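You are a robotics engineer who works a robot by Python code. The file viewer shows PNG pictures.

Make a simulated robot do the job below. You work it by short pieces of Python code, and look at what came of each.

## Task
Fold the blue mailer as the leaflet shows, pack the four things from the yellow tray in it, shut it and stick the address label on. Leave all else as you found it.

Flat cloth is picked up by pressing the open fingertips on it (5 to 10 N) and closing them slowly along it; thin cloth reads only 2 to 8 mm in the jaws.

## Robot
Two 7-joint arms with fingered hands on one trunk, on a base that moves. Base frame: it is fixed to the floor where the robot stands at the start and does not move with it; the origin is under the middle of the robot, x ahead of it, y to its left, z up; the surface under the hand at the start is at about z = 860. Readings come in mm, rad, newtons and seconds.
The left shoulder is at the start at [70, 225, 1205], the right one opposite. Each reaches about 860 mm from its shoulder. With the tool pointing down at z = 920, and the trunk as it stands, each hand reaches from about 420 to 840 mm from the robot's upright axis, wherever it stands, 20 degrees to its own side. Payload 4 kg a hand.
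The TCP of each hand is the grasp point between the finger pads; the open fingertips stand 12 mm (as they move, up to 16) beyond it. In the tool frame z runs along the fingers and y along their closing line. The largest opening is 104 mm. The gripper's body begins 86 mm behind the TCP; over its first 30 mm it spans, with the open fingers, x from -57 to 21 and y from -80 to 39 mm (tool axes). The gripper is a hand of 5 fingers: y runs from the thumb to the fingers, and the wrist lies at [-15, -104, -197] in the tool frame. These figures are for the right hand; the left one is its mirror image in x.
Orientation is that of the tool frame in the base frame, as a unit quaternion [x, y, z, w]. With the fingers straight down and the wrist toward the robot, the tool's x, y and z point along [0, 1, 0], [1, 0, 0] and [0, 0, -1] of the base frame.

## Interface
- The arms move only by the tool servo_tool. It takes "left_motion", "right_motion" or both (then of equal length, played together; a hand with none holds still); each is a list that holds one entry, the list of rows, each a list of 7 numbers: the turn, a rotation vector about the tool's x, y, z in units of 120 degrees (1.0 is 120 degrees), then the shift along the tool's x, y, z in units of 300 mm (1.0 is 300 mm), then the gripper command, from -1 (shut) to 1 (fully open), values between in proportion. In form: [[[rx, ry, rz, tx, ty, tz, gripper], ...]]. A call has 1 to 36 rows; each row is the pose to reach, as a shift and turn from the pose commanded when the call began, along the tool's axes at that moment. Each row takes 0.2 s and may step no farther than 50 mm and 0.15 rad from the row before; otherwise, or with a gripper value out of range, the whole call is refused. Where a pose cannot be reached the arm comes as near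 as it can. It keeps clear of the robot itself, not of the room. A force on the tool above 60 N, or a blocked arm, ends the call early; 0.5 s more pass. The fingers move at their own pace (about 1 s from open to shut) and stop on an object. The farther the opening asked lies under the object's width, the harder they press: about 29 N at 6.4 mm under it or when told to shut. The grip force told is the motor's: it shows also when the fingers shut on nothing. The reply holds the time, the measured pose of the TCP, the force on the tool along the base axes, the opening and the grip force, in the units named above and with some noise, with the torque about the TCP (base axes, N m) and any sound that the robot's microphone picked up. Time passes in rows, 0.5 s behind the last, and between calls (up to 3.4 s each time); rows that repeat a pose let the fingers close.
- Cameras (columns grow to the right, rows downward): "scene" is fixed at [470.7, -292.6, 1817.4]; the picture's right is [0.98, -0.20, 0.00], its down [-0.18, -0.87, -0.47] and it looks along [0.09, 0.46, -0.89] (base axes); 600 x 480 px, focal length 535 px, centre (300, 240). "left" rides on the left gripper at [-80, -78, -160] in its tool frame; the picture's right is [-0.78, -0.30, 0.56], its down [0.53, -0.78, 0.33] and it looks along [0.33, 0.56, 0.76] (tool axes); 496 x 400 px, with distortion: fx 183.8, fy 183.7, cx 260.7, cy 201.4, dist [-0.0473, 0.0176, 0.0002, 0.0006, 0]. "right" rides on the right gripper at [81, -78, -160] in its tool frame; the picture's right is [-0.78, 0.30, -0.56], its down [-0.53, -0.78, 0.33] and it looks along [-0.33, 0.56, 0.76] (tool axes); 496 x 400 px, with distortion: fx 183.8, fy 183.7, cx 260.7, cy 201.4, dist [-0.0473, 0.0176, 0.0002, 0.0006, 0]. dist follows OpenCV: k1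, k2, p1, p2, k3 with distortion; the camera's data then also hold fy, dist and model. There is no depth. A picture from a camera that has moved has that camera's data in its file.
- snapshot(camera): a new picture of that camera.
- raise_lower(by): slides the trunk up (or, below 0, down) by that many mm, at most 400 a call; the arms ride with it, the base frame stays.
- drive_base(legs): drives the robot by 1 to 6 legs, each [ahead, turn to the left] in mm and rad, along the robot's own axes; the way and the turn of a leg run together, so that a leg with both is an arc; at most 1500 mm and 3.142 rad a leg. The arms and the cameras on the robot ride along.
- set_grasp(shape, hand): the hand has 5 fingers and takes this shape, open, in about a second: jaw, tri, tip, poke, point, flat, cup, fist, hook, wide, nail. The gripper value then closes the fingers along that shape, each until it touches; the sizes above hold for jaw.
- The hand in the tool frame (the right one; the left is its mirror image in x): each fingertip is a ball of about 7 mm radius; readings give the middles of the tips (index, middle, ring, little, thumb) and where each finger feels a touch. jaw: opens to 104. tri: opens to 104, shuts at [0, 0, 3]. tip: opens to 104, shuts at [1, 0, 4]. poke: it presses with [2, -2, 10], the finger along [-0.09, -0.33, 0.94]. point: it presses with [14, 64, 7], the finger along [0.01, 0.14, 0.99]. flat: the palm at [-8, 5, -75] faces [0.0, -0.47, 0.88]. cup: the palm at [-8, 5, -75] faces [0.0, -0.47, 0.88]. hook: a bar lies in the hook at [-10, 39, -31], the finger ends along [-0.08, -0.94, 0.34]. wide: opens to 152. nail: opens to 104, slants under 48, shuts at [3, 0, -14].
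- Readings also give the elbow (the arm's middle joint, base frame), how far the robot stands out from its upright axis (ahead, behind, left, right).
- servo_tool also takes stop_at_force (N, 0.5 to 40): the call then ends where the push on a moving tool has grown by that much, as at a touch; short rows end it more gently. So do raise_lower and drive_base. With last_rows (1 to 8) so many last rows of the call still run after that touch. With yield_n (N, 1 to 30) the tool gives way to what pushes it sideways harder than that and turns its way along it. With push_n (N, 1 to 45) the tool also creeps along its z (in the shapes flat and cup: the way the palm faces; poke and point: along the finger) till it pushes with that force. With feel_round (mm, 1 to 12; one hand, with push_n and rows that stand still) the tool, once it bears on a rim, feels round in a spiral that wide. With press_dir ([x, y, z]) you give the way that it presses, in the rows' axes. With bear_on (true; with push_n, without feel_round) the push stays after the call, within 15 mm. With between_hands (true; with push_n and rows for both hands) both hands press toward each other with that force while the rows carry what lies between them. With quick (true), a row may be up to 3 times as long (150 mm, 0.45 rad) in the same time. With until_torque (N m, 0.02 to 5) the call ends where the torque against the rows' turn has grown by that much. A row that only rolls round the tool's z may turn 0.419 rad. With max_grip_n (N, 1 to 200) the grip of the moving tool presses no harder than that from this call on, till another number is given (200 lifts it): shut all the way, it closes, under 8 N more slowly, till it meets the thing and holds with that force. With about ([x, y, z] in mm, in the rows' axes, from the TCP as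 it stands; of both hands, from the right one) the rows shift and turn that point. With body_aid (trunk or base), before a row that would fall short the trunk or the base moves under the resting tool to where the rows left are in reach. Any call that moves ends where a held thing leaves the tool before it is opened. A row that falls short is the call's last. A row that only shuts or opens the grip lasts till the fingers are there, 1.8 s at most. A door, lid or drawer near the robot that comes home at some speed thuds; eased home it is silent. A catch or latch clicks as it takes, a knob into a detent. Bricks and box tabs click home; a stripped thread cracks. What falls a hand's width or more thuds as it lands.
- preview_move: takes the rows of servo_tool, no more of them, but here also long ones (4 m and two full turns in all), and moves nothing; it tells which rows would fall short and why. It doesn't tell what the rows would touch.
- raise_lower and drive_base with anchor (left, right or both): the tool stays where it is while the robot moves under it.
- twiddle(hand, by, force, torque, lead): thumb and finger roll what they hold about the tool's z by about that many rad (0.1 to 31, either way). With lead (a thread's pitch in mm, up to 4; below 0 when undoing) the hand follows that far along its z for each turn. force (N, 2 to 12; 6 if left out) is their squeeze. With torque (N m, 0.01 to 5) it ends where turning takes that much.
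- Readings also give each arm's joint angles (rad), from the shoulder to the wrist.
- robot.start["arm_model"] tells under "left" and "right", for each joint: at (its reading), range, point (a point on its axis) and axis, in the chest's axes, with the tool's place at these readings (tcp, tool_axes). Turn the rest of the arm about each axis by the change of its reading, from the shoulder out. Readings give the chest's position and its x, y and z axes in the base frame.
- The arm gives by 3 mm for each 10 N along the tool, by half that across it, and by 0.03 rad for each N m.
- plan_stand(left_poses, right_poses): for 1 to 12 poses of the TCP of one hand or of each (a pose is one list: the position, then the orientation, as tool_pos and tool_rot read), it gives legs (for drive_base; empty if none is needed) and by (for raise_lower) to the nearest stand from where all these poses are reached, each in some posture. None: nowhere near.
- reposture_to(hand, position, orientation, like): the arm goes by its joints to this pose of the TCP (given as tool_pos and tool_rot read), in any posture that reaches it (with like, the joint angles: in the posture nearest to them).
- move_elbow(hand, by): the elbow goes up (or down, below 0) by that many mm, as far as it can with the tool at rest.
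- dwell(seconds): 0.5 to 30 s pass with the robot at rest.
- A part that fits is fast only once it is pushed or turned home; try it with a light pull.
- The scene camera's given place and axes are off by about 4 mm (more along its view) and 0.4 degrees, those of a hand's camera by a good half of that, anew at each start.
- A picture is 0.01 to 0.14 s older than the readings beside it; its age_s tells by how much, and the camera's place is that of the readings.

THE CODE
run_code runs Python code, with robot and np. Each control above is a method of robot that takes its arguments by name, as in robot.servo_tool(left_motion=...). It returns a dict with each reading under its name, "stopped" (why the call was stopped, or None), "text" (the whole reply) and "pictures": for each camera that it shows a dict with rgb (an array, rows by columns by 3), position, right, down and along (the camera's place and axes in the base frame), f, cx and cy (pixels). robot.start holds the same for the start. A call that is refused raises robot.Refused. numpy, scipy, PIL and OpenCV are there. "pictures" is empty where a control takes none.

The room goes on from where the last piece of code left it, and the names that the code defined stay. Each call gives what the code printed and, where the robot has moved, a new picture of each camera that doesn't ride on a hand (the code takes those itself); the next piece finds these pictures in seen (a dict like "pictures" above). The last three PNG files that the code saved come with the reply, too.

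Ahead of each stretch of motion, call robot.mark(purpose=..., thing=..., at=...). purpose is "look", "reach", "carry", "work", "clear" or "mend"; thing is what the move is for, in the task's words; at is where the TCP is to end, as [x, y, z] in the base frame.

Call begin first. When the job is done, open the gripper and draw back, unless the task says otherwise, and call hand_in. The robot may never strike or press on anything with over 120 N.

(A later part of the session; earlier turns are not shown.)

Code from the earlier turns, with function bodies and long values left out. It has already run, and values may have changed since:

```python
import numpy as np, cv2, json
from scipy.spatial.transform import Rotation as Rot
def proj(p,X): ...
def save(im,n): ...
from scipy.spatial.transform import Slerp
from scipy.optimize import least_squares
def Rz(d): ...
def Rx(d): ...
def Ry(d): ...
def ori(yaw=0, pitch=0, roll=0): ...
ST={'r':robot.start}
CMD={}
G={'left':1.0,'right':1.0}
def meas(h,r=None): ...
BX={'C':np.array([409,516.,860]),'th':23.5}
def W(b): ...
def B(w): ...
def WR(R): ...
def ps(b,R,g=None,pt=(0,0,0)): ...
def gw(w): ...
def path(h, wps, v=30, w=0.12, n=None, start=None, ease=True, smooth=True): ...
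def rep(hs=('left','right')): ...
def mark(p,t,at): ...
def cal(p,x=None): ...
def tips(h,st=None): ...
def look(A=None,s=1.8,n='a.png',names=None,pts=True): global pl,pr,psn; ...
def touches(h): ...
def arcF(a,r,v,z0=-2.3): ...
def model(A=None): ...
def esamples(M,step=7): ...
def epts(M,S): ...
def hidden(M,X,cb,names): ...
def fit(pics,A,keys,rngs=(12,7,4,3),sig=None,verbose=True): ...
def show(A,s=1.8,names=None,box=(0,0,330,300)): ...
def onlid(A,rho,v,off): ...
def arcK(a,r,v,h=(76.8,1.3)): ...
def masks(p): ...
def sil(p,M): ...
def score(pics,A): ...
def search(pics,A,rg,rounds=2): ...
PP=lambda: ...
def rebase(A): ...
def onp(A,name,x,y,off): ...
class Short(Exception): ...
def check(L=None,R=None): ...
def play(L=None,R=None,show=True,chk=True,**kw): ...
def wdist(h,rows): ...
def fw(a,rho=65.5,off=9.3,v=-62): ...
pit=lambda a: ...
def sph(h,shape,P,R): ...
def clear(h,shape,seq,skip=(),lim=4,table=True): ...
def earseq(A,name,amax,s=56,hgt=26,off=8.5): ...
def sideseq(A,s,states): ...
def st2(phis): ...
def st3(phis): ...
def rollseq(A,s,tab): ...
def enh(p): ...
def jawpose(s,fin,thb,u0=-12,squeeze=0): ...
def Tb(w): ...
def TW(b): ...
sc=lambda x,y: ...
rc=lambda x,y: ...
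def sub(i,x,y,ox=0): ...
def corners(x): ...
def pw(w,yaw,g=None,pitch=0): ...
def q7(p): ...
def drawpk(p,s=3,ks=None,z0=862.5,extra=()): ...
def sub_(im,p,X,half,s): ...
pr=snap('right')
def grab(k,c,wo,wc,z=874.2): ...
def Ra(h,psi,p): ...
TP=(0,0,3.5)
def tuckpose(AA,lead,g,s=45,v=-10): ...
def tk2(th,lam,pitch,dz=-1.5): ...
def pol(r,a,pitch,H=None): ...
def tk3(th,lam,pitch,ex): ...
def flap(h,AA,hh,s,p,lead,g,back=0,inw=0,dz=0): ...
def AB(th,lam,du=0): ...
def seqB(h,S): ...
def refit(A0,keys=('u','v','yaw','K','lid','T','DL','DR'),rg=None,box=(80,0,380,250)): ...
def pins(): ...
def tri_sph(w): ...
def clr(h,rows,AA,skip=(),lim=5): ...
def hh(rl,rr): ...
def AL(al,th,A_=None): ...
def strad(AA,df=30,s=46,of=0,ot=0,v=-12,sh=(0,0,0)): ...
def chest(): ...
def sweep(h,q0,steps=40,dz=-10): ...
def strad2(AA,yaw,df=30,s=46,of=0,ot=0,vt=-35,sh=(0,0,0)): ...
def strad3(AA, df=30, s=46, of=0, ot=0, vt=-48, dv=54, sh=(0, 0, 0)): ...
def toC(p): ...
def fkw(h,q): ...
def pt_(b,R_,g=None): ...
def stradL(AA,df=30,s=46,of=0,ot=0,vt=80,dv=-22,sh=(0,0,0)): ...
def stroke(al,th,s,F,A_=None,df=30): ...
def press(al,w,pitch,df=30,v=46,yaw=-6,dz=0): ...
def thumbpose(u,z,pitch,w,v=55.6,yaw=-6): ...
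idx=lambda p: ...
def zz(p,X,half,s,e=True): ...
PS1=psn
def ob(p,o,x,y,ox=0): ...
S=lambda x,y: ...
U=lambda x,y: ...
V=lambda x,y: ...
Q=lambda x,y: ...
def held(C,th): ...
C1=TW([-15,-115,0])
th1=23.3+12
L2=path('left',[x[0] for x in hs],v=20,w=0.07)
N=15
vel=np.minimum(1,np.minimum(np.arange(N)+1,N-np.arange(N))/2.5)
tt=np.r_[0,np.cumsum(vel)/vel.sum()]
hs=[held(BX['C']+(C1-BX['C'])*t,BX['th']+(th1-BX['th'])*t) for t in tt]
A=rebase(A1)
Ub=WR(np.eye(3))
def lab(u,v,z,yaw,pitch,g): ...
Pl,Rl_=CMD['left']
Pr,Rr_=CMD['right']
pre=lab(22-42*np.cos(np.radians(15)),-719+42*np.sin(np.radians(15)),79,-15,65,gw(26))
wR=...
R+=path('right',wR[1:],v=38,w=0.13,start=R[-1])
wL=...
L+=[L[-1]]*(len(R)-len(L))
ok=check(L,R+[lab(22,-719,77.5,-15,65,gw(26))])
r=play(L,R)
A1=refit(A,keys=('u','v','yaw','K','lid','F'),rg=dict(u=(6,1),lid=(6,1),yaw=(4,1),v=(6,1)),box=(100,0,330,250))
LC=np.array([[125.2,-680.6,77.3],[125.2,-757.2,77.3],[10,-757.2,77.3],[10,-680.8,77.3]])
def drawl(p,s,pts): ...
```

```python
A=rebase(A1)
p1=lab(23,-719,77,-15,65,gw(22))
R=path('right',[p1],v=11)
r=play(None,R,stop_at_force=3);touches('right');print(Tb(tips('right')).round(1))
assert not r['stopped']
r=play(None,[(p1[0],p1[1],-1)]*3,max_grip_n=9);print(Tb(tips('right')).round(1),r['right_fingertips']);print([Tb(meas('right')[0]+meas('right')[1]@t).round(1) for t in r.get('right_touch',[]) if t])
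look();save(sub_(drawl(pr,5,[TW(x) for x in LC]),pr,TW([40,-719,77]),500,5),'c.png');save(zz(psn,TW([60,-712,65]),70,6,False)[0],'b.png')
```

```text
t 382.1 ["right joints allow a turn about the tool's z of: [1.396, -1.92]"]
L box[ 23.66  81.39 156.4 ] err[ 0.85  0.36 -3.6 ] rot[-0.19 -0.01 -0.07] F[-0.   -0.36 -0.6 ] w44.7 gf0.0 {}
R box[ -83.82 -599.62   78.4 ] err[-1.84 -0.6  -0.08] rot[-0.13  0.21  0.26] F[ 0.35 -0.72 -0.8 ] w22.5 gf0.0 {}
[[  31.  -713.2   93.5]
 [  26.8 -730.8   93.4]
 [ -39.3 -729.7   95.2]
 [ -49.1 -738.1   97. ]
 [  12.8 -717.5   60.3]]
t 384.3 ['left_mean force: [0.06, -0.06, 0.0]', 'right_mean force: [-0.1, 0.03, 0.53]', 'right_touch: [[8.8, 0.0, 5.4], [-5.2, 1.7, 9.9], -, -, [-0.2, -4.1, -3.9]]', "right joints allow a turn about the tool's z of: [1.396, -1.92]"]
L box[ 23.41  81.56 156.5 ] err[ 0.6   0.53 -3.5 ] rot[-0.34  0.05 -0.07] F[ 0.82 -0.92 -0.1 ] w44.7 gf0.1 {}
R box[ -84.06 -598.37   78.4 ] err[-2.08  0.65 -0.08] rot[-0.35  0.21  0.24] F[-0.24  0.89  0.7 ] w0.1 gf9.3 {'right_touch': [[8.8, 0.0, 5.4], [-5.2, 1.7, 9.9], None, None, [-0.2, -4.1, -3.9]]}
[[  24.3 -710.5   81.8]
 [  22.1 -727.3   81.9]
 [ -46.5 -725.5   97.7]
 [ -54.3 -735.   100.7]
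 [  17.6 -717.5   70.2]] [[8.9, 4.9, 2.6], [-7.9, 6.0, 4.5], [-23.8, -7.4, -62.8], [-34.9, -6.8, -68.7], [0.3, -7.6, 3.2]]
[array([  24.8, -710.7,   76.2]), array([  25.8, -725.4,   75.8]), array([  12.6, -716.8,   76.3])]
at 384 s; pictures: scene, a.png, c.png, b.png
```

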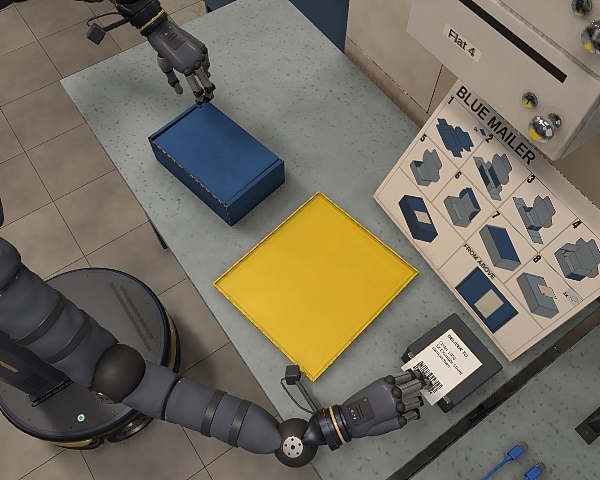

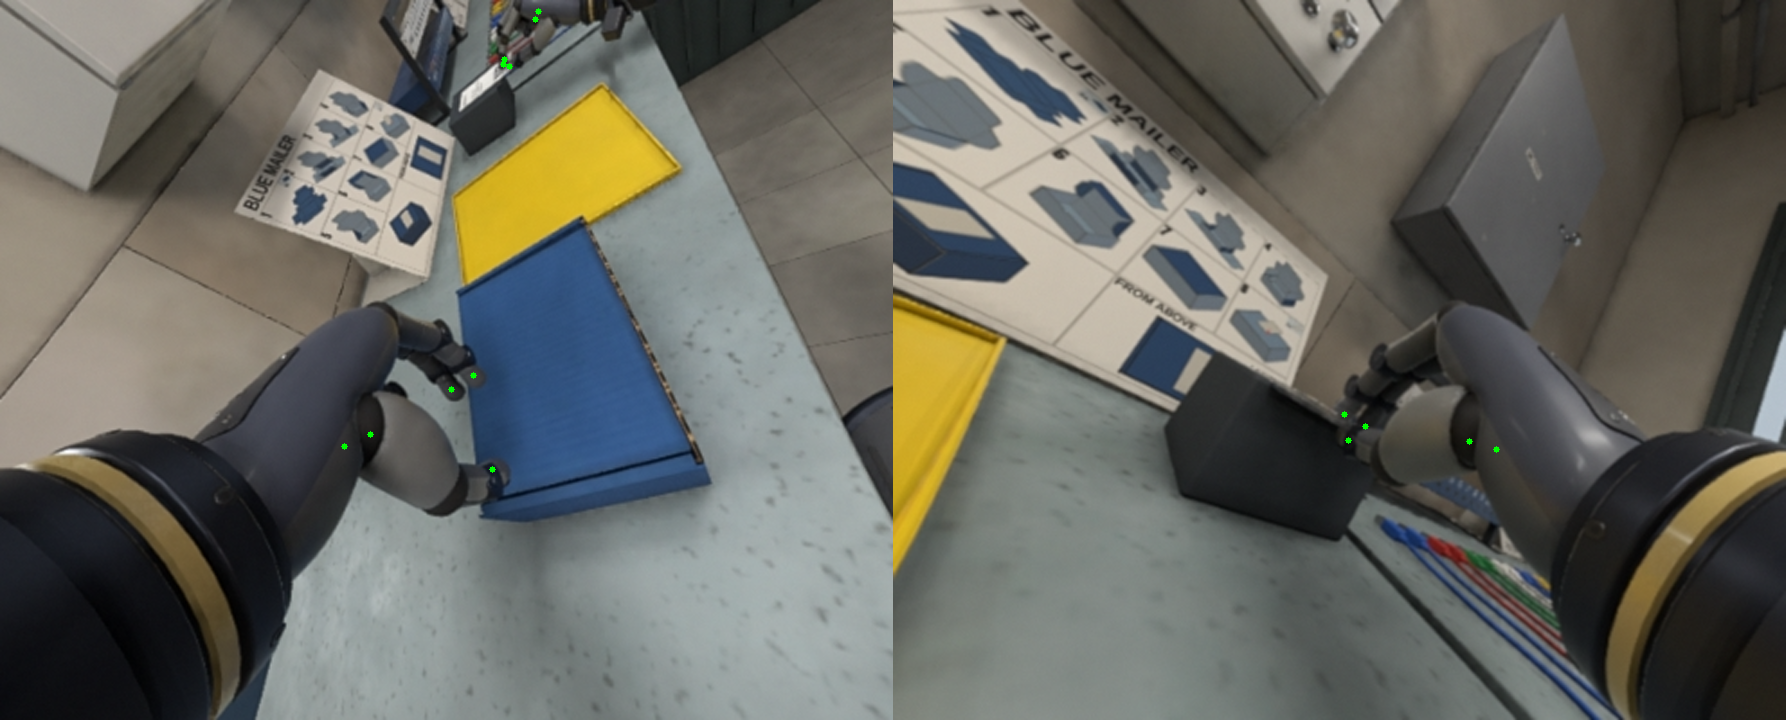

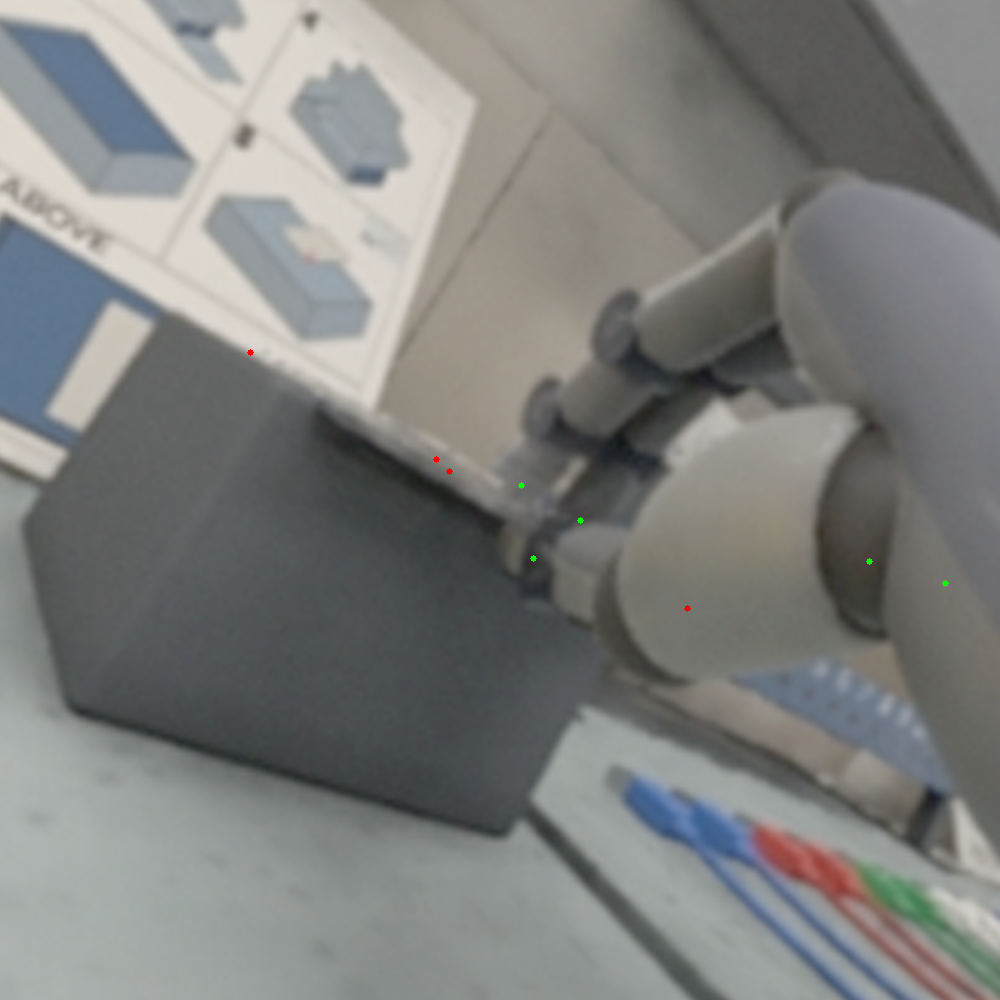

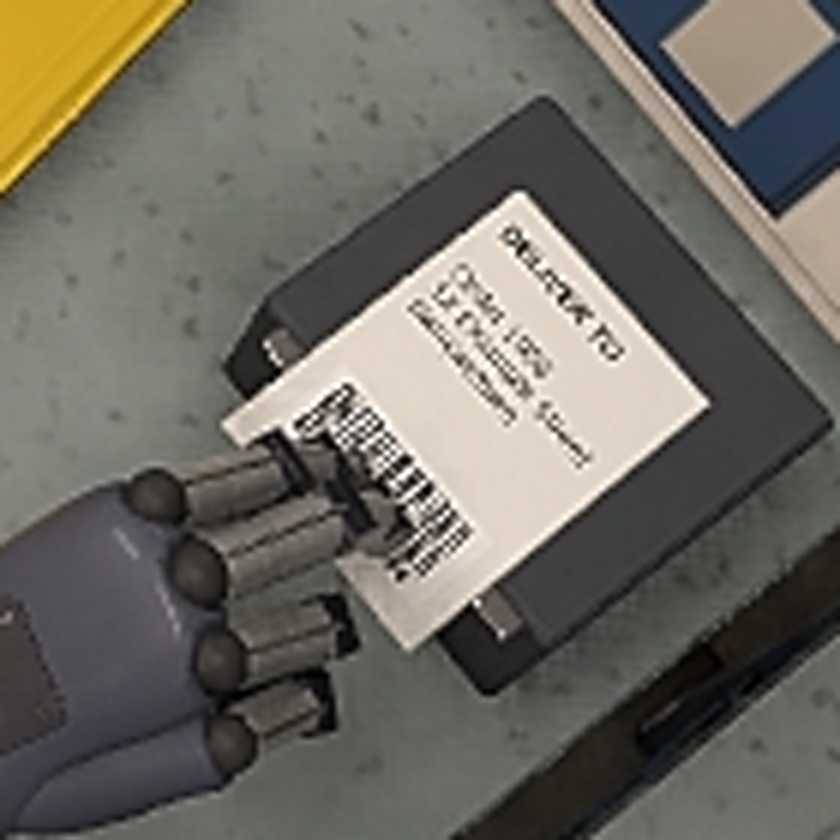

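```python
mark('carry','address label onto the lid',W([-46,-21,100]))
R=path('right',[lab(16,-718,86,-15,66,-1),lab(0,-714,110,-15,69,-1),lab(-20,-700,150,-14,74,-1)],v=7,ease=False)
r=play(None,R,stop_at_force=5);print(r['right_fingertips'])
look();save(cv2.resize(enh(pr)['rgb'],None,fx=2.5,fy=2.5,interpolation=cv2.INTER_CUBIC),'c.png');zs,os_=zz(psn,TW([40,-700,120]),70,6,False);save(zs,'b.png')
```

```text
t 388.2 ['right_touch: [[9.1, 0.0, 3.7], [-9.7, -1.7, 4.7], -, -, [-0.2, -1.3, 2.8]]', "right joints allow a turn about the tool's z of: [1.396, -2.269]"]
L box[ 23.58  81.44 156.5 ] err[ 0.77  0.41 -3.5 ] rot[-0.19 -0.01 -0.07] F[-0.17 -0.25  1.3 ] w44.7 gf0.0 {}
R box[-121.32 -572.6   149.4 ] err[-0.49 -0.37 -1.56] rot[ 0.14 -0.03  0.05] F[-0.77  0.28 -0.4 ] w0.1 gf8.6 {'right_touch': [[9.1, 0.0, 3.7], [-9.7, -1.7, 4.7], None, None, [-0.2, -1.3, 2.8]]}
[[8.9, 4.9, 2.6], [-9.4, 4.4, 4.3], [-25.2, -4.2, -66.5], [-37.3, -5.5, -69.3], [0.0, -5.7, 2.3]]
at 388 s; pictures: scene, a.png, c.png, b.png
```

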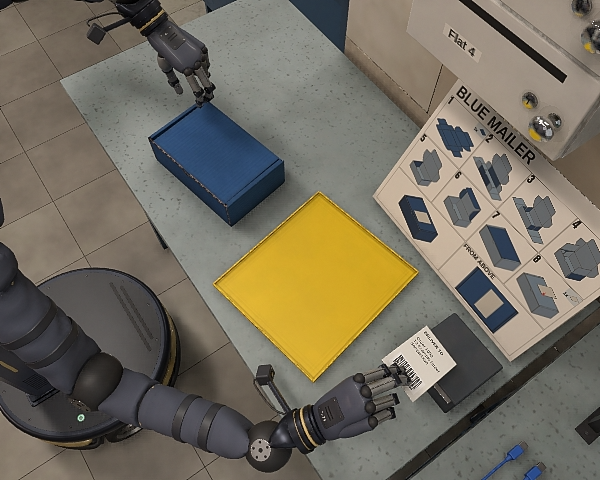

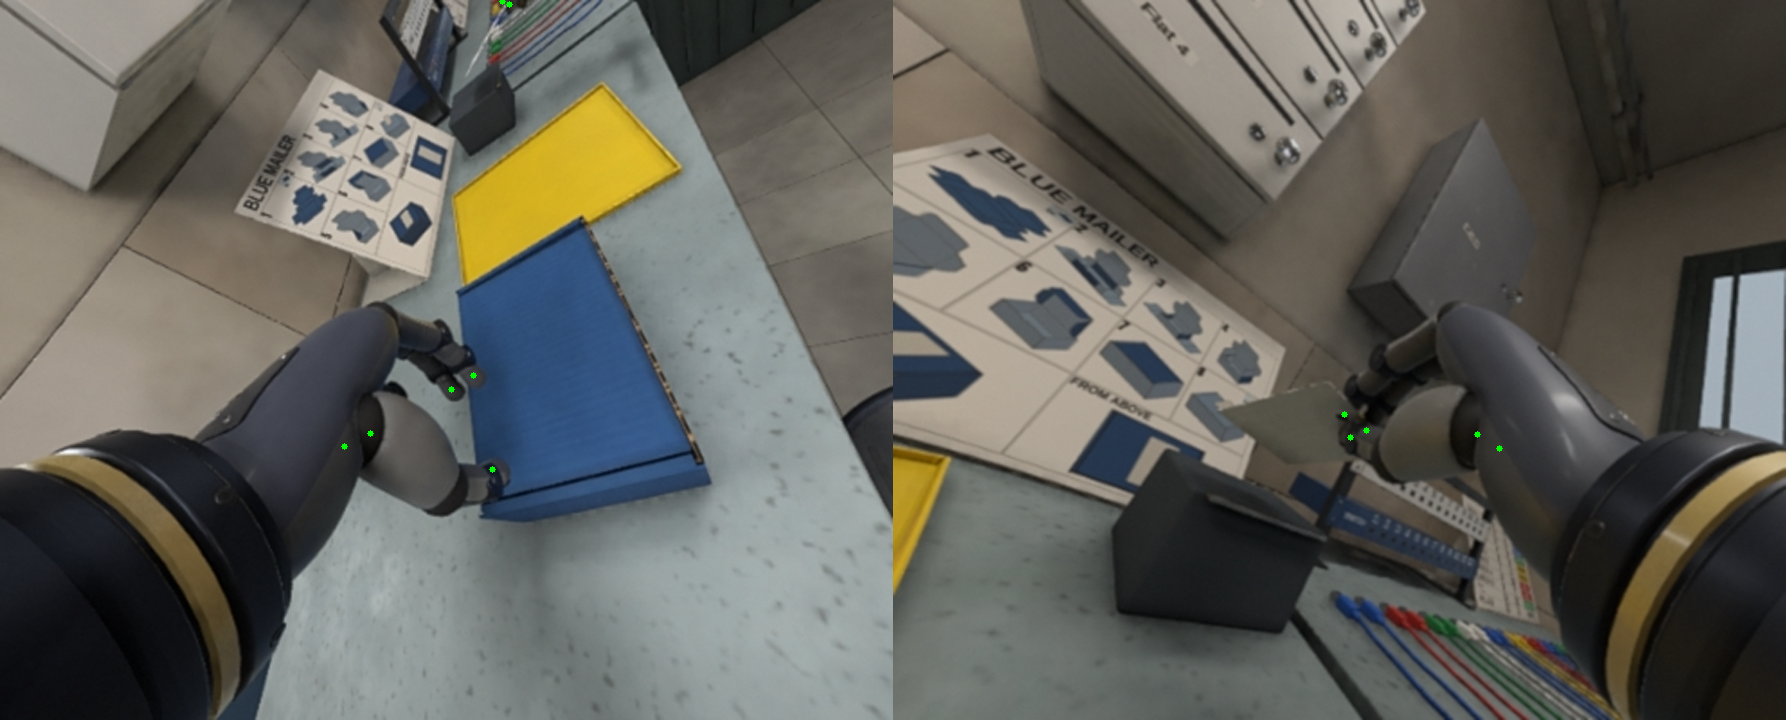

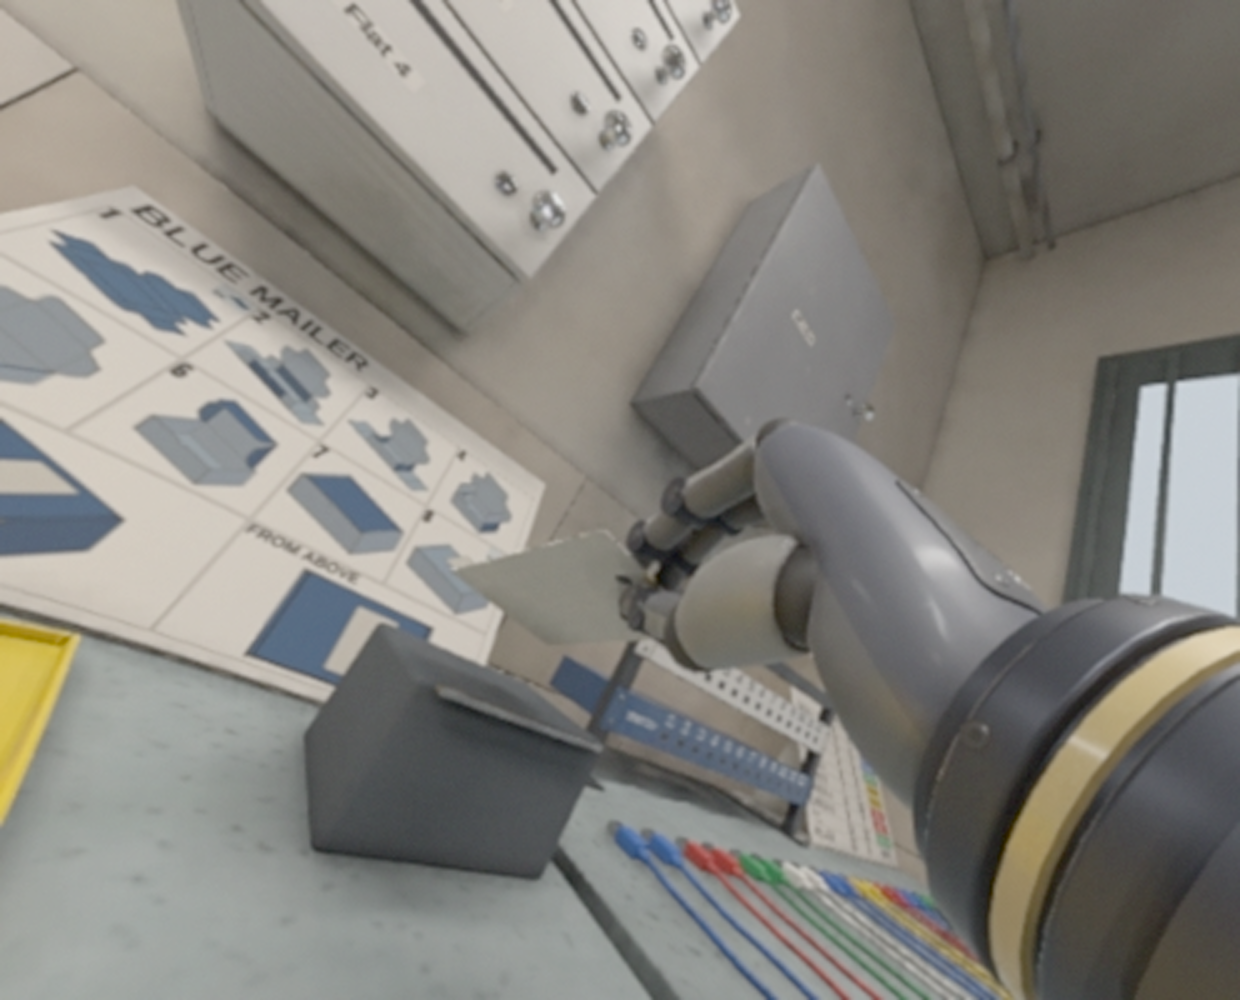

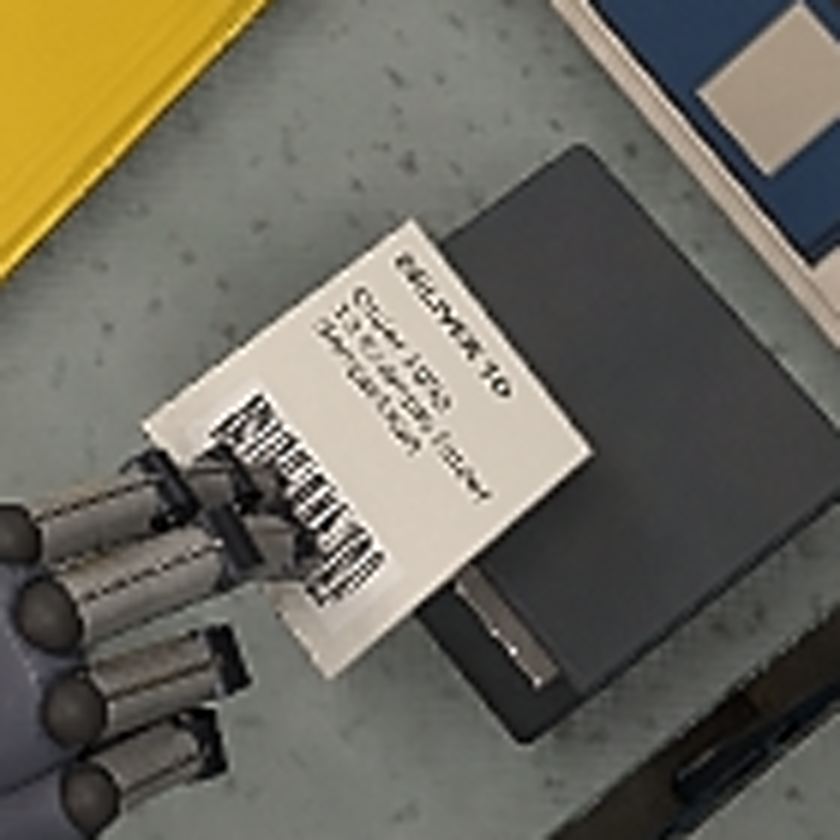

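```python
obsL=[(0,ob(psn,os_,412,218)),(1,ob(psn,os_,595,452)),(2,ob(psn,os_,330,681)),(3,ob(psn,os_,141,427)),(0,(cal(pr),*rc(453,569))),(1,(cal(pr),*rc(553,644))),(3,(cal(pr),*rc(608,531)))]
LL,LW=115.2,76.5
LP=np.array([[LL/2,LW/2,0],[LL/2,-LW/2,0],[-LL/2,-LW/2,0],[-LL/2,LW/2,0]])
def fitlab(obs,X0,R0_):
    f=lambda x:np.concatenate([proj(q,X0+x[:3]+R0_@Rot.from_rotvec(x[3:]/100).as_matrix()@LP[i])[0]-[u,v] for i,(q,u,v) in obs])
    s=least_squares(f,np.zeros(6));print('res',np.abs(s.fun).max().round(2))
    return X0+s.x[:3],R0_@Rot.from_rotvec(s.x[3:]/100).as_matrix()
Xl,Rl=fitlab(obsL,TW([25,-700,130]),Rz(23.3)@Ry(18))
P,Rt=meas('right');LT=(Rt.T@(Xl-P),Rt.T@Rl)
print(Tb(Xl),Rot.from_matrix(Rz(-23.3)@Rl).as_euler('ZYX',degrees=True),LT[0],'pin in label',Rl.T@(P+Rt@TP-Xl));print(LT[1].round(2))
# leaflet "from above" picture, rectified by its own corners
zq,oq=zz(PS1,TW([235,-665,40]),45,10,False);save(zq,'a.png');print(oq)
```

```text
res 0.98
[  21.   -698.49  136.47] [ 3.13 18.69  7.96] [11.94 -0.46 44.96] pin in label [-43.11   0.03  -1.98]
[[ 0.28  0.96 -0.04]
 [-0.06  0.06  1.  ]
 [ 0.96 -0.28  0.07]]
(440, 251, 10)
at 388 s; pictures: a.png
```

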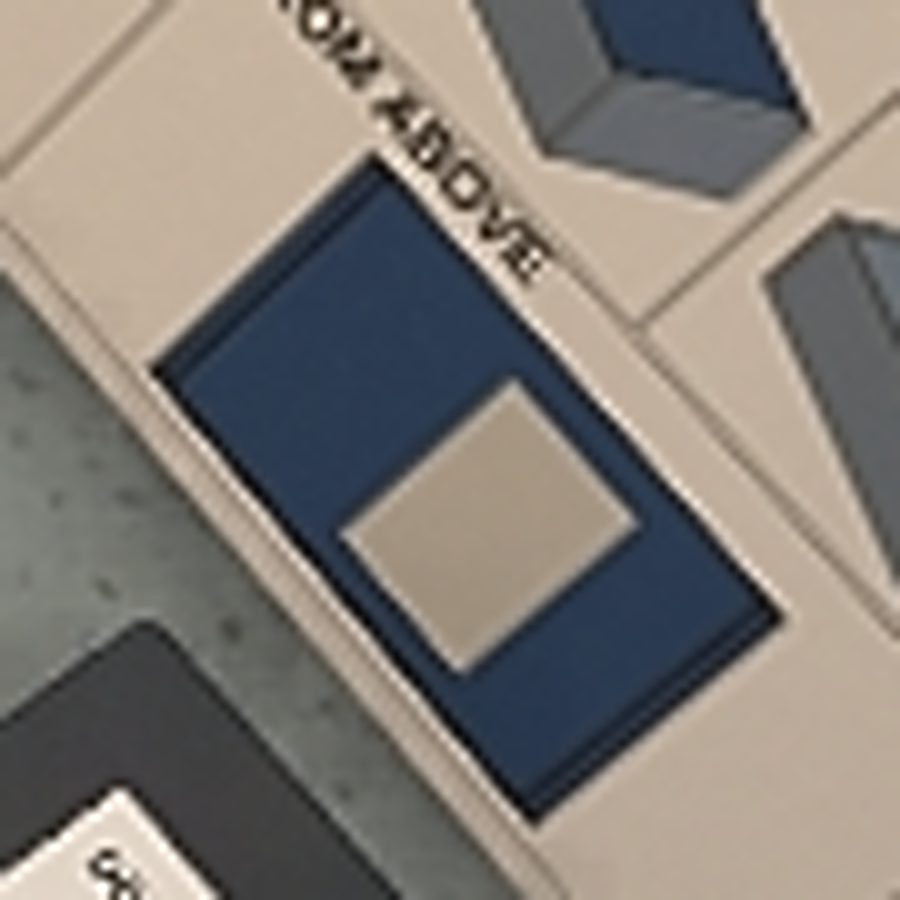

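```python
Hm=cv2.getPerspectiveTransform(np.float32([(372,152),(785,617),(535,830),(150,372)]),np.float32([(78.5,120.7),(78.5,-120.7),(-78.5,-120.7),(-78.5,120.7)]))
lp=cv2.perspectiveTransform(np.float32([[(513,377),(640,523),(462,677),(340,535)]]),Hm)[0];print(lp.round(1),lp.mean(0))
LU,LV=map(float,lp.mean(0))
def lidz(u): return float(onp(A,'lid',0,0,1.25)[2]+(onp(A,'lid',0,149.7,1.25)[2]-onp(A,'lid',0,0,1.25)[2])*(76-u)/149.7)
print(lidz(57),lidz(-57),{k:round(A[k],1) for k in ('K','lid','F')})
def lay(slope,h,du=0,dv=0,dyaw=0):
    # far edge of the label h above its place on the lid, label sloping down toward it
    Rl=Rz(dyaw)@Ry(slope);Xb=np.array([LU+LL/2+du,LV+dv,lidz(57)+h])-Rl@[LL/2,0,0]
    Rt=WR(Rl)@LT[1].T;return (W(Xb)-Rt@LT[0],Rt,-1)
for sl_ in (12,16,20,24):
    p=lay(sl_,0);print(sl_,'pin',B(p[0]+p[1]@TP).round(1),'wrist',Tb(p[0]+p[1]@[-15,-104,-197]).round(),'cam',Tb(p[0]+p[1]@[81,-78,-160]).round(),wdist('right',[p]));clr('right',[p],A,lim=12)
```

```text
[[ 57.6  16.3]
 [ 57.  -58.5]
 [-57.1 -57.4]
 [-57.8  17.2]] [ -0.1  -20.59]
78.88468446537141 75.34001963649597 {'K': 91.4, 'lid': 90.4, 'F': 90.4}
12 pin [-41.4 -20.6  97.9] wrist [-263. -148.   23.] cam [-215.  -54.   35.] [390.]
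clr right {('tI', 'F'): (1.5, 0), ('tM', 'F'): (4.5, 0), ('tT', 'lid'): (8.3, 0), ('tN', 'lid'): (7.1, 0), ('tI', 'lid'): (-0.4, 0), ('tM', 'lid'): (8.0, 0), ('tI', 'T'): (2.8, 0), ('tM', 'T'): (6.1, 0), ('cam', 'table'): (6.6, 0)}
16 pin [-39.9 -20.6 104.7] wrist [-266. -148.   45.] cam [-218.  -54.   52.] [370.]
clr right {('tI', 'F'): (8.4, 0), ('tM', 'F'): (5.4, 0), ('tI', 'lid'): (8.2, 0), ('tM', 'lid'): (6.8, 0), ('tI', 'T'): (10.5, 0), ('tM', 'T'): (6.8, 0)}
20 pin [-37.8 -20.6 111.5] wrist [-268. -148.   67.] cam [-219.  -54.   69.] [351.]
clr right {('tM', 'F'): (7.0, 0), ('tM', 'lid'): (9.4, 0), ('tM', 'T'): (9.4, 0)}
24 pin [-35.3 -20.6 118. ] wrist [-268. -149.   89.] cam [-219.  -54.   87.] [334.]
clr right {('tM', 'F'): (11.7, 0)}
at 388 s; pictures: none, as the robot has not moved
```

```python
hv=lay(20,14);Rs=Slerp([0,1],Rot.from_matrix([CMD['right'][1],hv[1]]))
mid=(TW([-45,-420,160]),Rs(0.6).as_matrix(),-1)
R=path('right',[mid,(hv[0]+WR(np.eye(3))@[0,-60,22],Rs(0.95).as_matrix(),-1),hv],v=36);print(len(R),wdist('right',R));clr('right',R,A);hh([CMD['left']+(G['left'],)]*len(R),R)
assert check(None,R+[lay(20,0)])
r=play(None,R);print(r['right_joint angles'])
look()
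def labpts(cmd=False):
    P,Rt=CMD['right'] if cmd else meas('right');return np.array([P+Rt@(LT[0]+LT[1]@x) for x in LP])
print(B(labpts()).round(1))
save(np.hstack([sub_(drawl(pl,5,labpts()),pl,W([0,-20,100]),420,5),sub_(drawl(psn,7,labpts()),psn,W([0,-20,100]),420,7)]),'b.png')
```

```text
18 [524. 504. 481. 456. 433. 410. 389. 369. 351. 338. 328. 321. 317. 316. 319. 325. 334. 340.]
clr right {}
hand-hand (72, 'iN', 'iT', 17)
PREVIEW: ["right hand would fall short: row 15, 16, 17, 18, 19 (row 15: the arm would meet the robot's body; short by 22.0 mm and 0.0 rad; another posture of the arm reaches the last pose; with body_aid the robot looks for a place from which the rows are in reach)"]
Traceback (most recent call last):
  File "code133", line 4, in <module>
    assert check(None,R+[lay(20,0)])
           ~~~~~^^^^^^^^^^^^^^^^^^^^
AssertionError
at 388 s; pictures: scene
```

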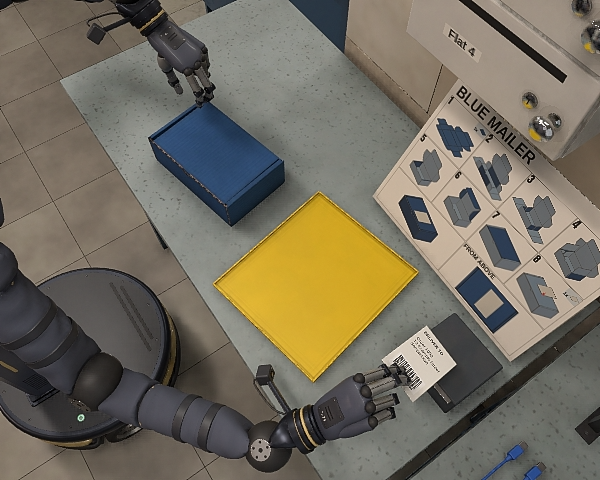

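```python
print(ST['r']['right_joint angles'],Tb(ST['r']['right_elbow']))
def tryp(wps,tail):
    R=path('right',wps,v=36);return R,check(None,R+tail)
R0_=CMD['right'][1]
for nm,(u,z,dy,dp) in dict(a=(20,170,0,0),b=(0,200,20,-12),c=(40,200,30,-20),d=(-20,260,10,-10)).items():
    Rm1=Rz(dy)@Rs(0.5).as_matrix()@Rx(-dp);Rm2=Rz(dy*0.6)@Rs(0.95).as_matrix()@Rx(-dp*0.6)
    wps=[(TW([u,-450,z]),Rm1,-1),(hv[0]+WR(np.eye(3))@[0,-70,(z-110)*0.5],Rm2,-1),hv]
    R,ok=tryp(wps,[lay(20,0)]);print(nm,len(R),ok)
```

```text
[0.101, 0.497, 0.911, 1.288, 2.147, -0.695, -1.735] [-416.16 -406.82   66.3 ]
PREVIEW: ["right hand would fall short: row 16, 17, 18, 19 (row 16: the arm would meet the robot's body; short by 33.0 mm and 0.0 rad; another posture of the arm reaches the last pose; with body_aid the robot looks for a place from which the rows are in reach)"]
a 18 False
b 18 True
c 19 True
d 19 True
at 388 s; pictures: scene
```

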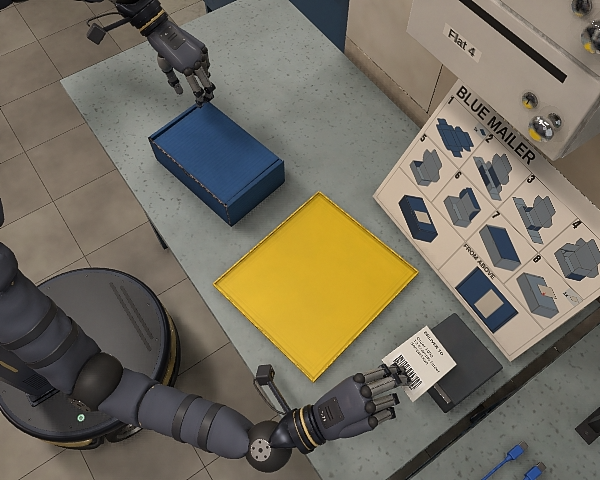

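```python
u,z,dy,dp=0,200,20,-12
Rm1=Rz(dy)@Rs(0.5).as_matrix()@Rx(-dp);Rm2=Rz(dy*0.6)@Rs(0.95).as_matrix()@Rx(-dp*0.6)
wps=[(TW([u,-450,z]),Rm1,-1),(hv[0]+WR(np.eye(3))@[0,-70,(z-110)*0.5],Rm2,-1),hv]
def rthumb(u,z,pitch,w,v=-21,yaw=-14): return ps([u,v,z],ori(yaw,pitch),gw(w),(0,-w/2-7,2.5))
tail=[lay(20,0),rthumb(-45,95,60,24),rthumb(-70,93,56,28),rthumb(-95,100,52,30),rthumb(-100,140,40,34,v=-80,yaw=0)]
R,ok=tryp(wps,tail);print(ok,wdist('right',tail));clr('right',R,A);clr('right',tail[1:],A,lim=8)
assert ok
r=play(None,R);print(r['right_joint angles'],Tb(r['right_elbow']))
look()
def labpts(cmd=False):
    P,Rt=CMD['right'] if cmd else meas('right');return np.array([P+Rt@(LT[0]+LT[1]@x) for x in LP])
print(B(labpts()).round(1))
def zl(p,X,half,s,pts):
    im,o=zz(p,X,half,s,False)
    for x in pts:
        uv=(proj(cal(p),x)[0]-o[:2]+0.5)*s-0.5;cv2.circle(im,tuple(int(round(t)) for t in uv),3,(255,0,0),-1)
    return im,o
lidc=[W(x) for x in model(A)['lid'][1]+[0,0,1.25]]
za,oa=zl(pl,W([0,-10,90]),105,4,list(labpts())+lidc);zb,ob_=zl(psn,W([0,-10,90]),70,6,list(labpts())+lidc);save(np.hstack([za,zb]),'b.png')
```

```text
PREVIEW: ['right hand would fall short: row 23 (row 23: joint 4 at its end (1 is at the shoulder); short by 54.0 mm and 0.244 rad; the last pose is in reach with the trunk moved by 50.0 mm; with body_aid the robot looks for a place from which the rows are in reach)']
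False [351. 309. 284. 254. 210.]
clr right {}
clr right {('tN', 'lid'): (8.0, 1)}
Traceback (most recent call last):
  File "code135", line 7, in <module>
    assert ok
           ^^
AssertionError
at 388 s; pictures: scene
```

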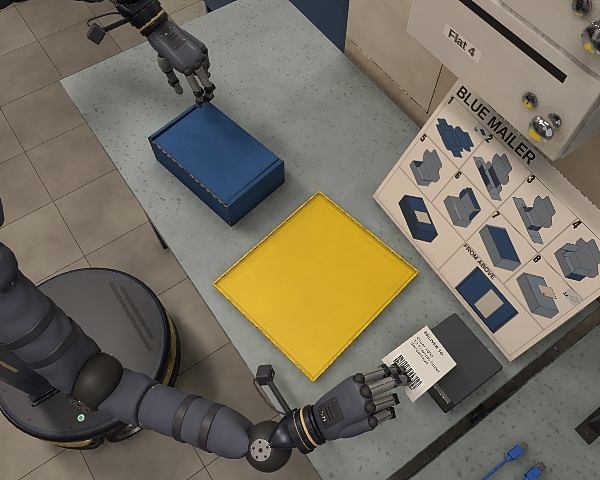

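```python
tail=[lay(20,0),rthumb(-45,95,60,24),rthumb(-70,93,56,28),rthumb(-84,98,52,30),rthumb(-70,125,35,34),rthumb(-55,140,10,34,v=-40,yaw=5)]
R,ok=tryp(wps,tail);print(ok,wdist('right',tail))
assert ok
r=play(None,R);print(r['right_joint angles'],Tb(r['right_elbow']))
look()
def labpts(cmd=False):
    P,Rt=CMD['right'] if cmd else meas('right');return np.array([P+Rt@(LT[0]+LT[1]@x) for x in LP])
print(B(labpts()).round(1))
def zl(p,X,half,s,pts):
    im,o=zz(p,X,half,s,False)
    for x in pts:
        uv=(proj(cal(p),x)[0]-o[:2]+0.5)*s-0.5;cv2.circle(im,tuple(int(round(t)) for t in uv),3,(255,0,0),-1)
    return im,o
lidc=[W(x) for x in model(A)['lid'][1]+[0,0,1.25]]
za,oa=zl(pl,W([0,-10,90]),105,4,list(labpts())+lidc);zb,ob_=zl(psn,W([0,-10,90]),70,6,list(labpts())+lidc);save(np.hstack([za,zb]),'b.png')
```

```text
PREVIEW: ['right hand would fall short: row 24 (row 24: joint 4, 5, 7 at its end (1 is at the shoulder); short by 20.0 mm and 0.419 rad; another posture of the arm reaches the last pose; with body_aid the robot looks for a place from which the rows are in reach)']
False [351. 309. 284. 262. 240. 295.]
Traceback (most recent call last):
  File "code136", line 3, in <module>
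    assert ok
           ^^
AssertionError
at 388 s; pictures: scene
```

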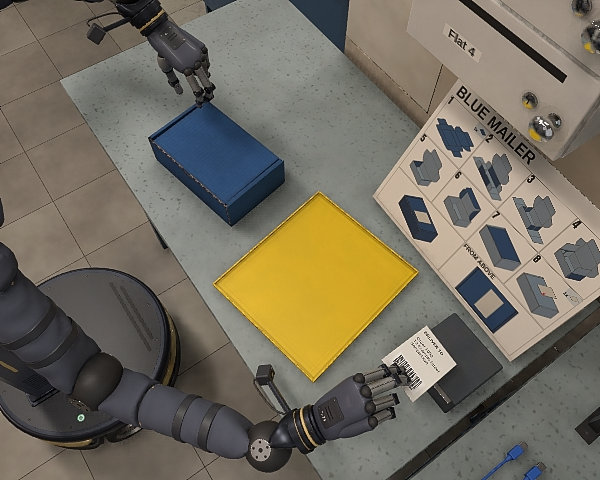

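```python
tail=[lay(20,0),rthumb(-45,95,62,24),rthumb(-70,95,60,28),rthumb(-84,102,60,30),rthumb(-80,120,64,34,v=-90),rthumb(-70,130,64,34,v=-200,yaw=-10)]
R,ok=tryp(wps,tail);print(ok,wdist('right',tail));clr('right',tail[1:],A,lim=8)
def labpts(cmd=False):
    P,Rt=CMD['right'] if cmd else meas('right');return np.array([P+Rt@(LT[0]+LT[1]@x) for x in LP])
def zl(p,X,half,s,pts):
    im,o=zz(p,X,half,s,False)
    for x in pts:
        uv=(proj(cal(p),x)[0]-o[:2]+0.5)*s-0.5;cv2.circle(im,tuple(int(round(t)) for t in uv),3,(255,0,0),-1)
    return im,o
lidc=[W(x) for x in model(A)['lid'][1]+[0,0,1.25]]
if ok:
    r=play(None,R);print(r['right_joint angles'],Tb(r['right_elbow']))
    look();print(B(labpts()).round(1))
    za,oa=zl(pl,W([0,-10,90]),105,4,list(labpts())+lidc);zb,ob_=zl(psn,W([0,-10,90]),70,6,list(labpts())+lidc);save(np.hstack([za,zb]),'b.png')
```

```text
True [351. 314. 292. 278. 272. 304.]
clr right {}
t 392.3 ['right_touch: [[8.5, -0.8, 3.2], [-8.5, 0.0, 3.7], -, -, [0.4, -0.9, 3.0]]', "right joints allow a turn about the tool's z of: [1.396, -1.222]"]
L box[ 23.72  81.47 156.4 ] err[ 0.91  0.44 -3.6 ] rot[-0.19 -0.01 -0.07] F[ 0.02 -0.86 -0.7 ] w44.7 gf0.1 {}
R box[-41.63 -19.94 127.4 ] err[-0.58 -0.34  1.01] rot[-0.31 -0.04 -0.  ] F[-0.71  0.73  0.4 ] w0.1 gf8.6 {'right_touch': [[8.5, -0.8, 3.2], [-8.5, 0.0, 3.7], None, None, [0.4, -0.9, 3.0]]}
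[-0.15, 0.443, -0.667, 2.152, 1.454, 0.801, -1.583] [-488.82 -369.75   48.5 ]
[[ 57.1  17.3  94.4]
 [ 57.1 -59.2  94.5]
 [-51.4 -59.2 133.3]
 [-51.4  17.3 133.2]]
at 392 s; pictures: scene, a.png, b.png
```

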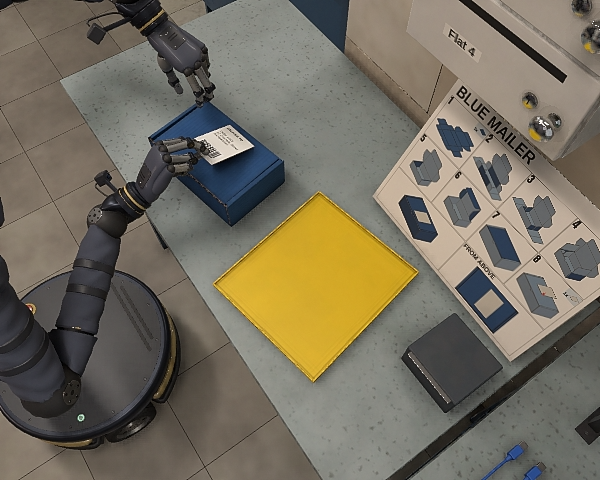

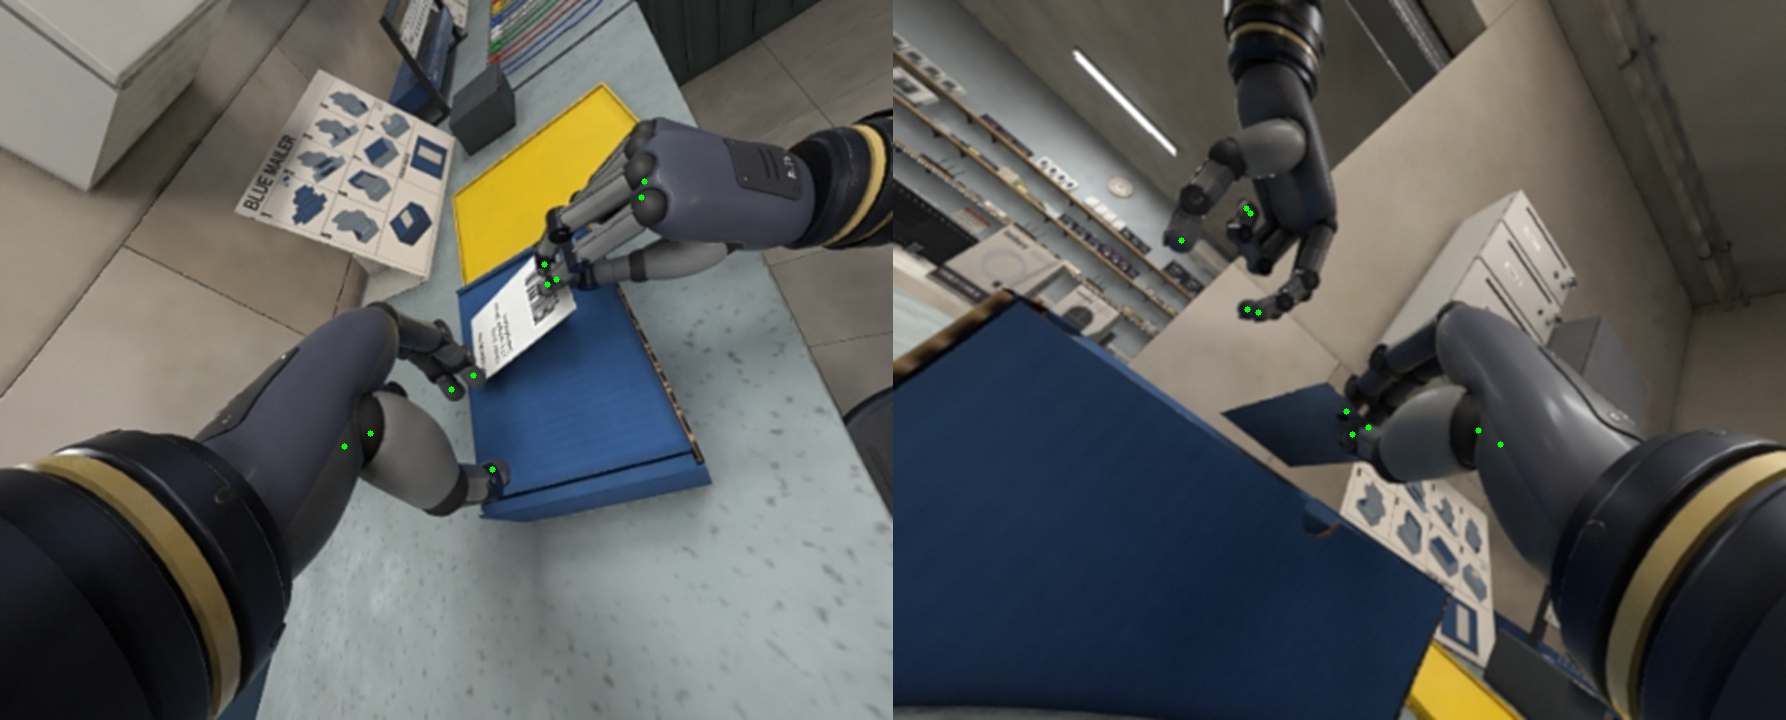

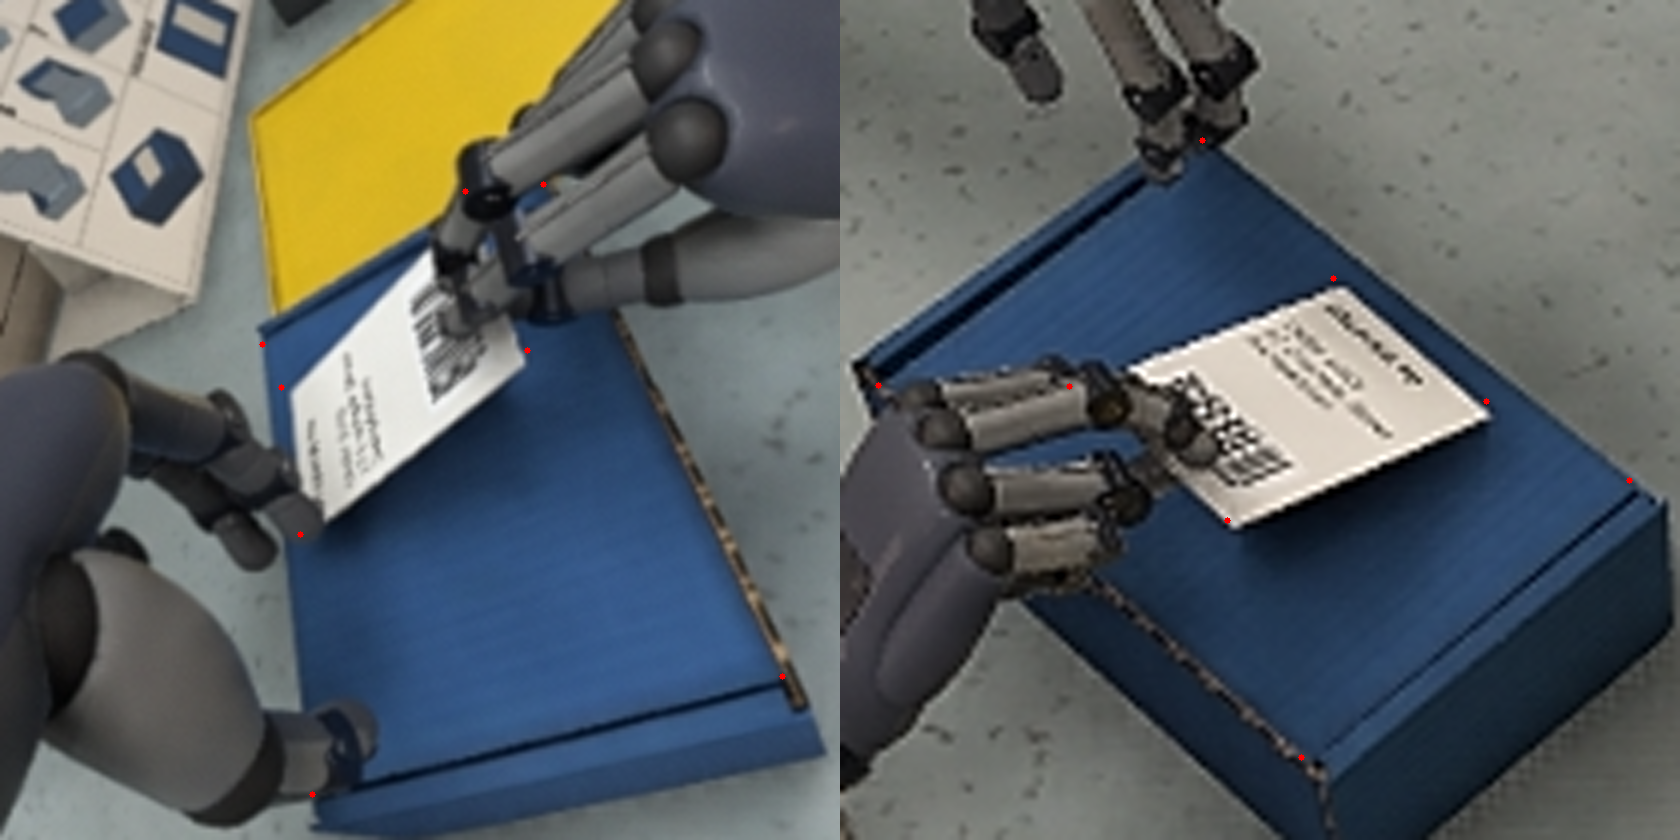

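```python
def ar(x,y): return (cal(pr),(x-893+0.5)/1.8-0.5,(y+0.5)/1.8-0.5)
obsL=[(0,ob(pl,oa,321,530)),(1,ob(pl,oa,288,395)),(3,ob(pl,oa,528,362)),(0,ob(psn,ob_,1345-6,285-6,840)),(1,ob(psn,ob_,1492-6,415-6,840)),(2,ob(psn,ob_,1232-6,529-6,840)),(0,ar(1222,413)),(1,ar(1291,466)),(3,ar(1328,382))]
P,Rt=meas('right');Xl,Rl=fitlab(obsL,P+Rt@LT[0],Rt@LT[1])
print(B(np.array([Xl+Rl@x for x in LP])).round(1),Rot.from_matrix(WR(np.eye(3)).T@Rl).as_euler('ZYX',degrees=True))
Xl2,Rl2=fitlab(obsL[:6],P+Rt@LT[0],Rt@LT[1]);print(B(np.array([Xl2+Rl2@x for x in LP])).round(1),Rot.from_matrix(WR(np.eye(3)).T@Rl2).as_euler('ZYX',degrees=True))
```

```text
res 3.58
[[ 56.8  15.9  89.9]
 [ 55.7 -60.6  90.6]
 [-52.2 -58.6 130.9]
 [-51.1  17.9 130.2]] [-1.04 20.48 -0.57]
res 2.59
[[ 56.6  17.   87.6]
 [ 56.5 -59.5  89.4]
 [-50.8 -58.3 131.4]
 [-50.6  18.1 129.6]] [-0.62 21.39 -1.44]
at 392 s; pictures: none, as the robot has not moved
```

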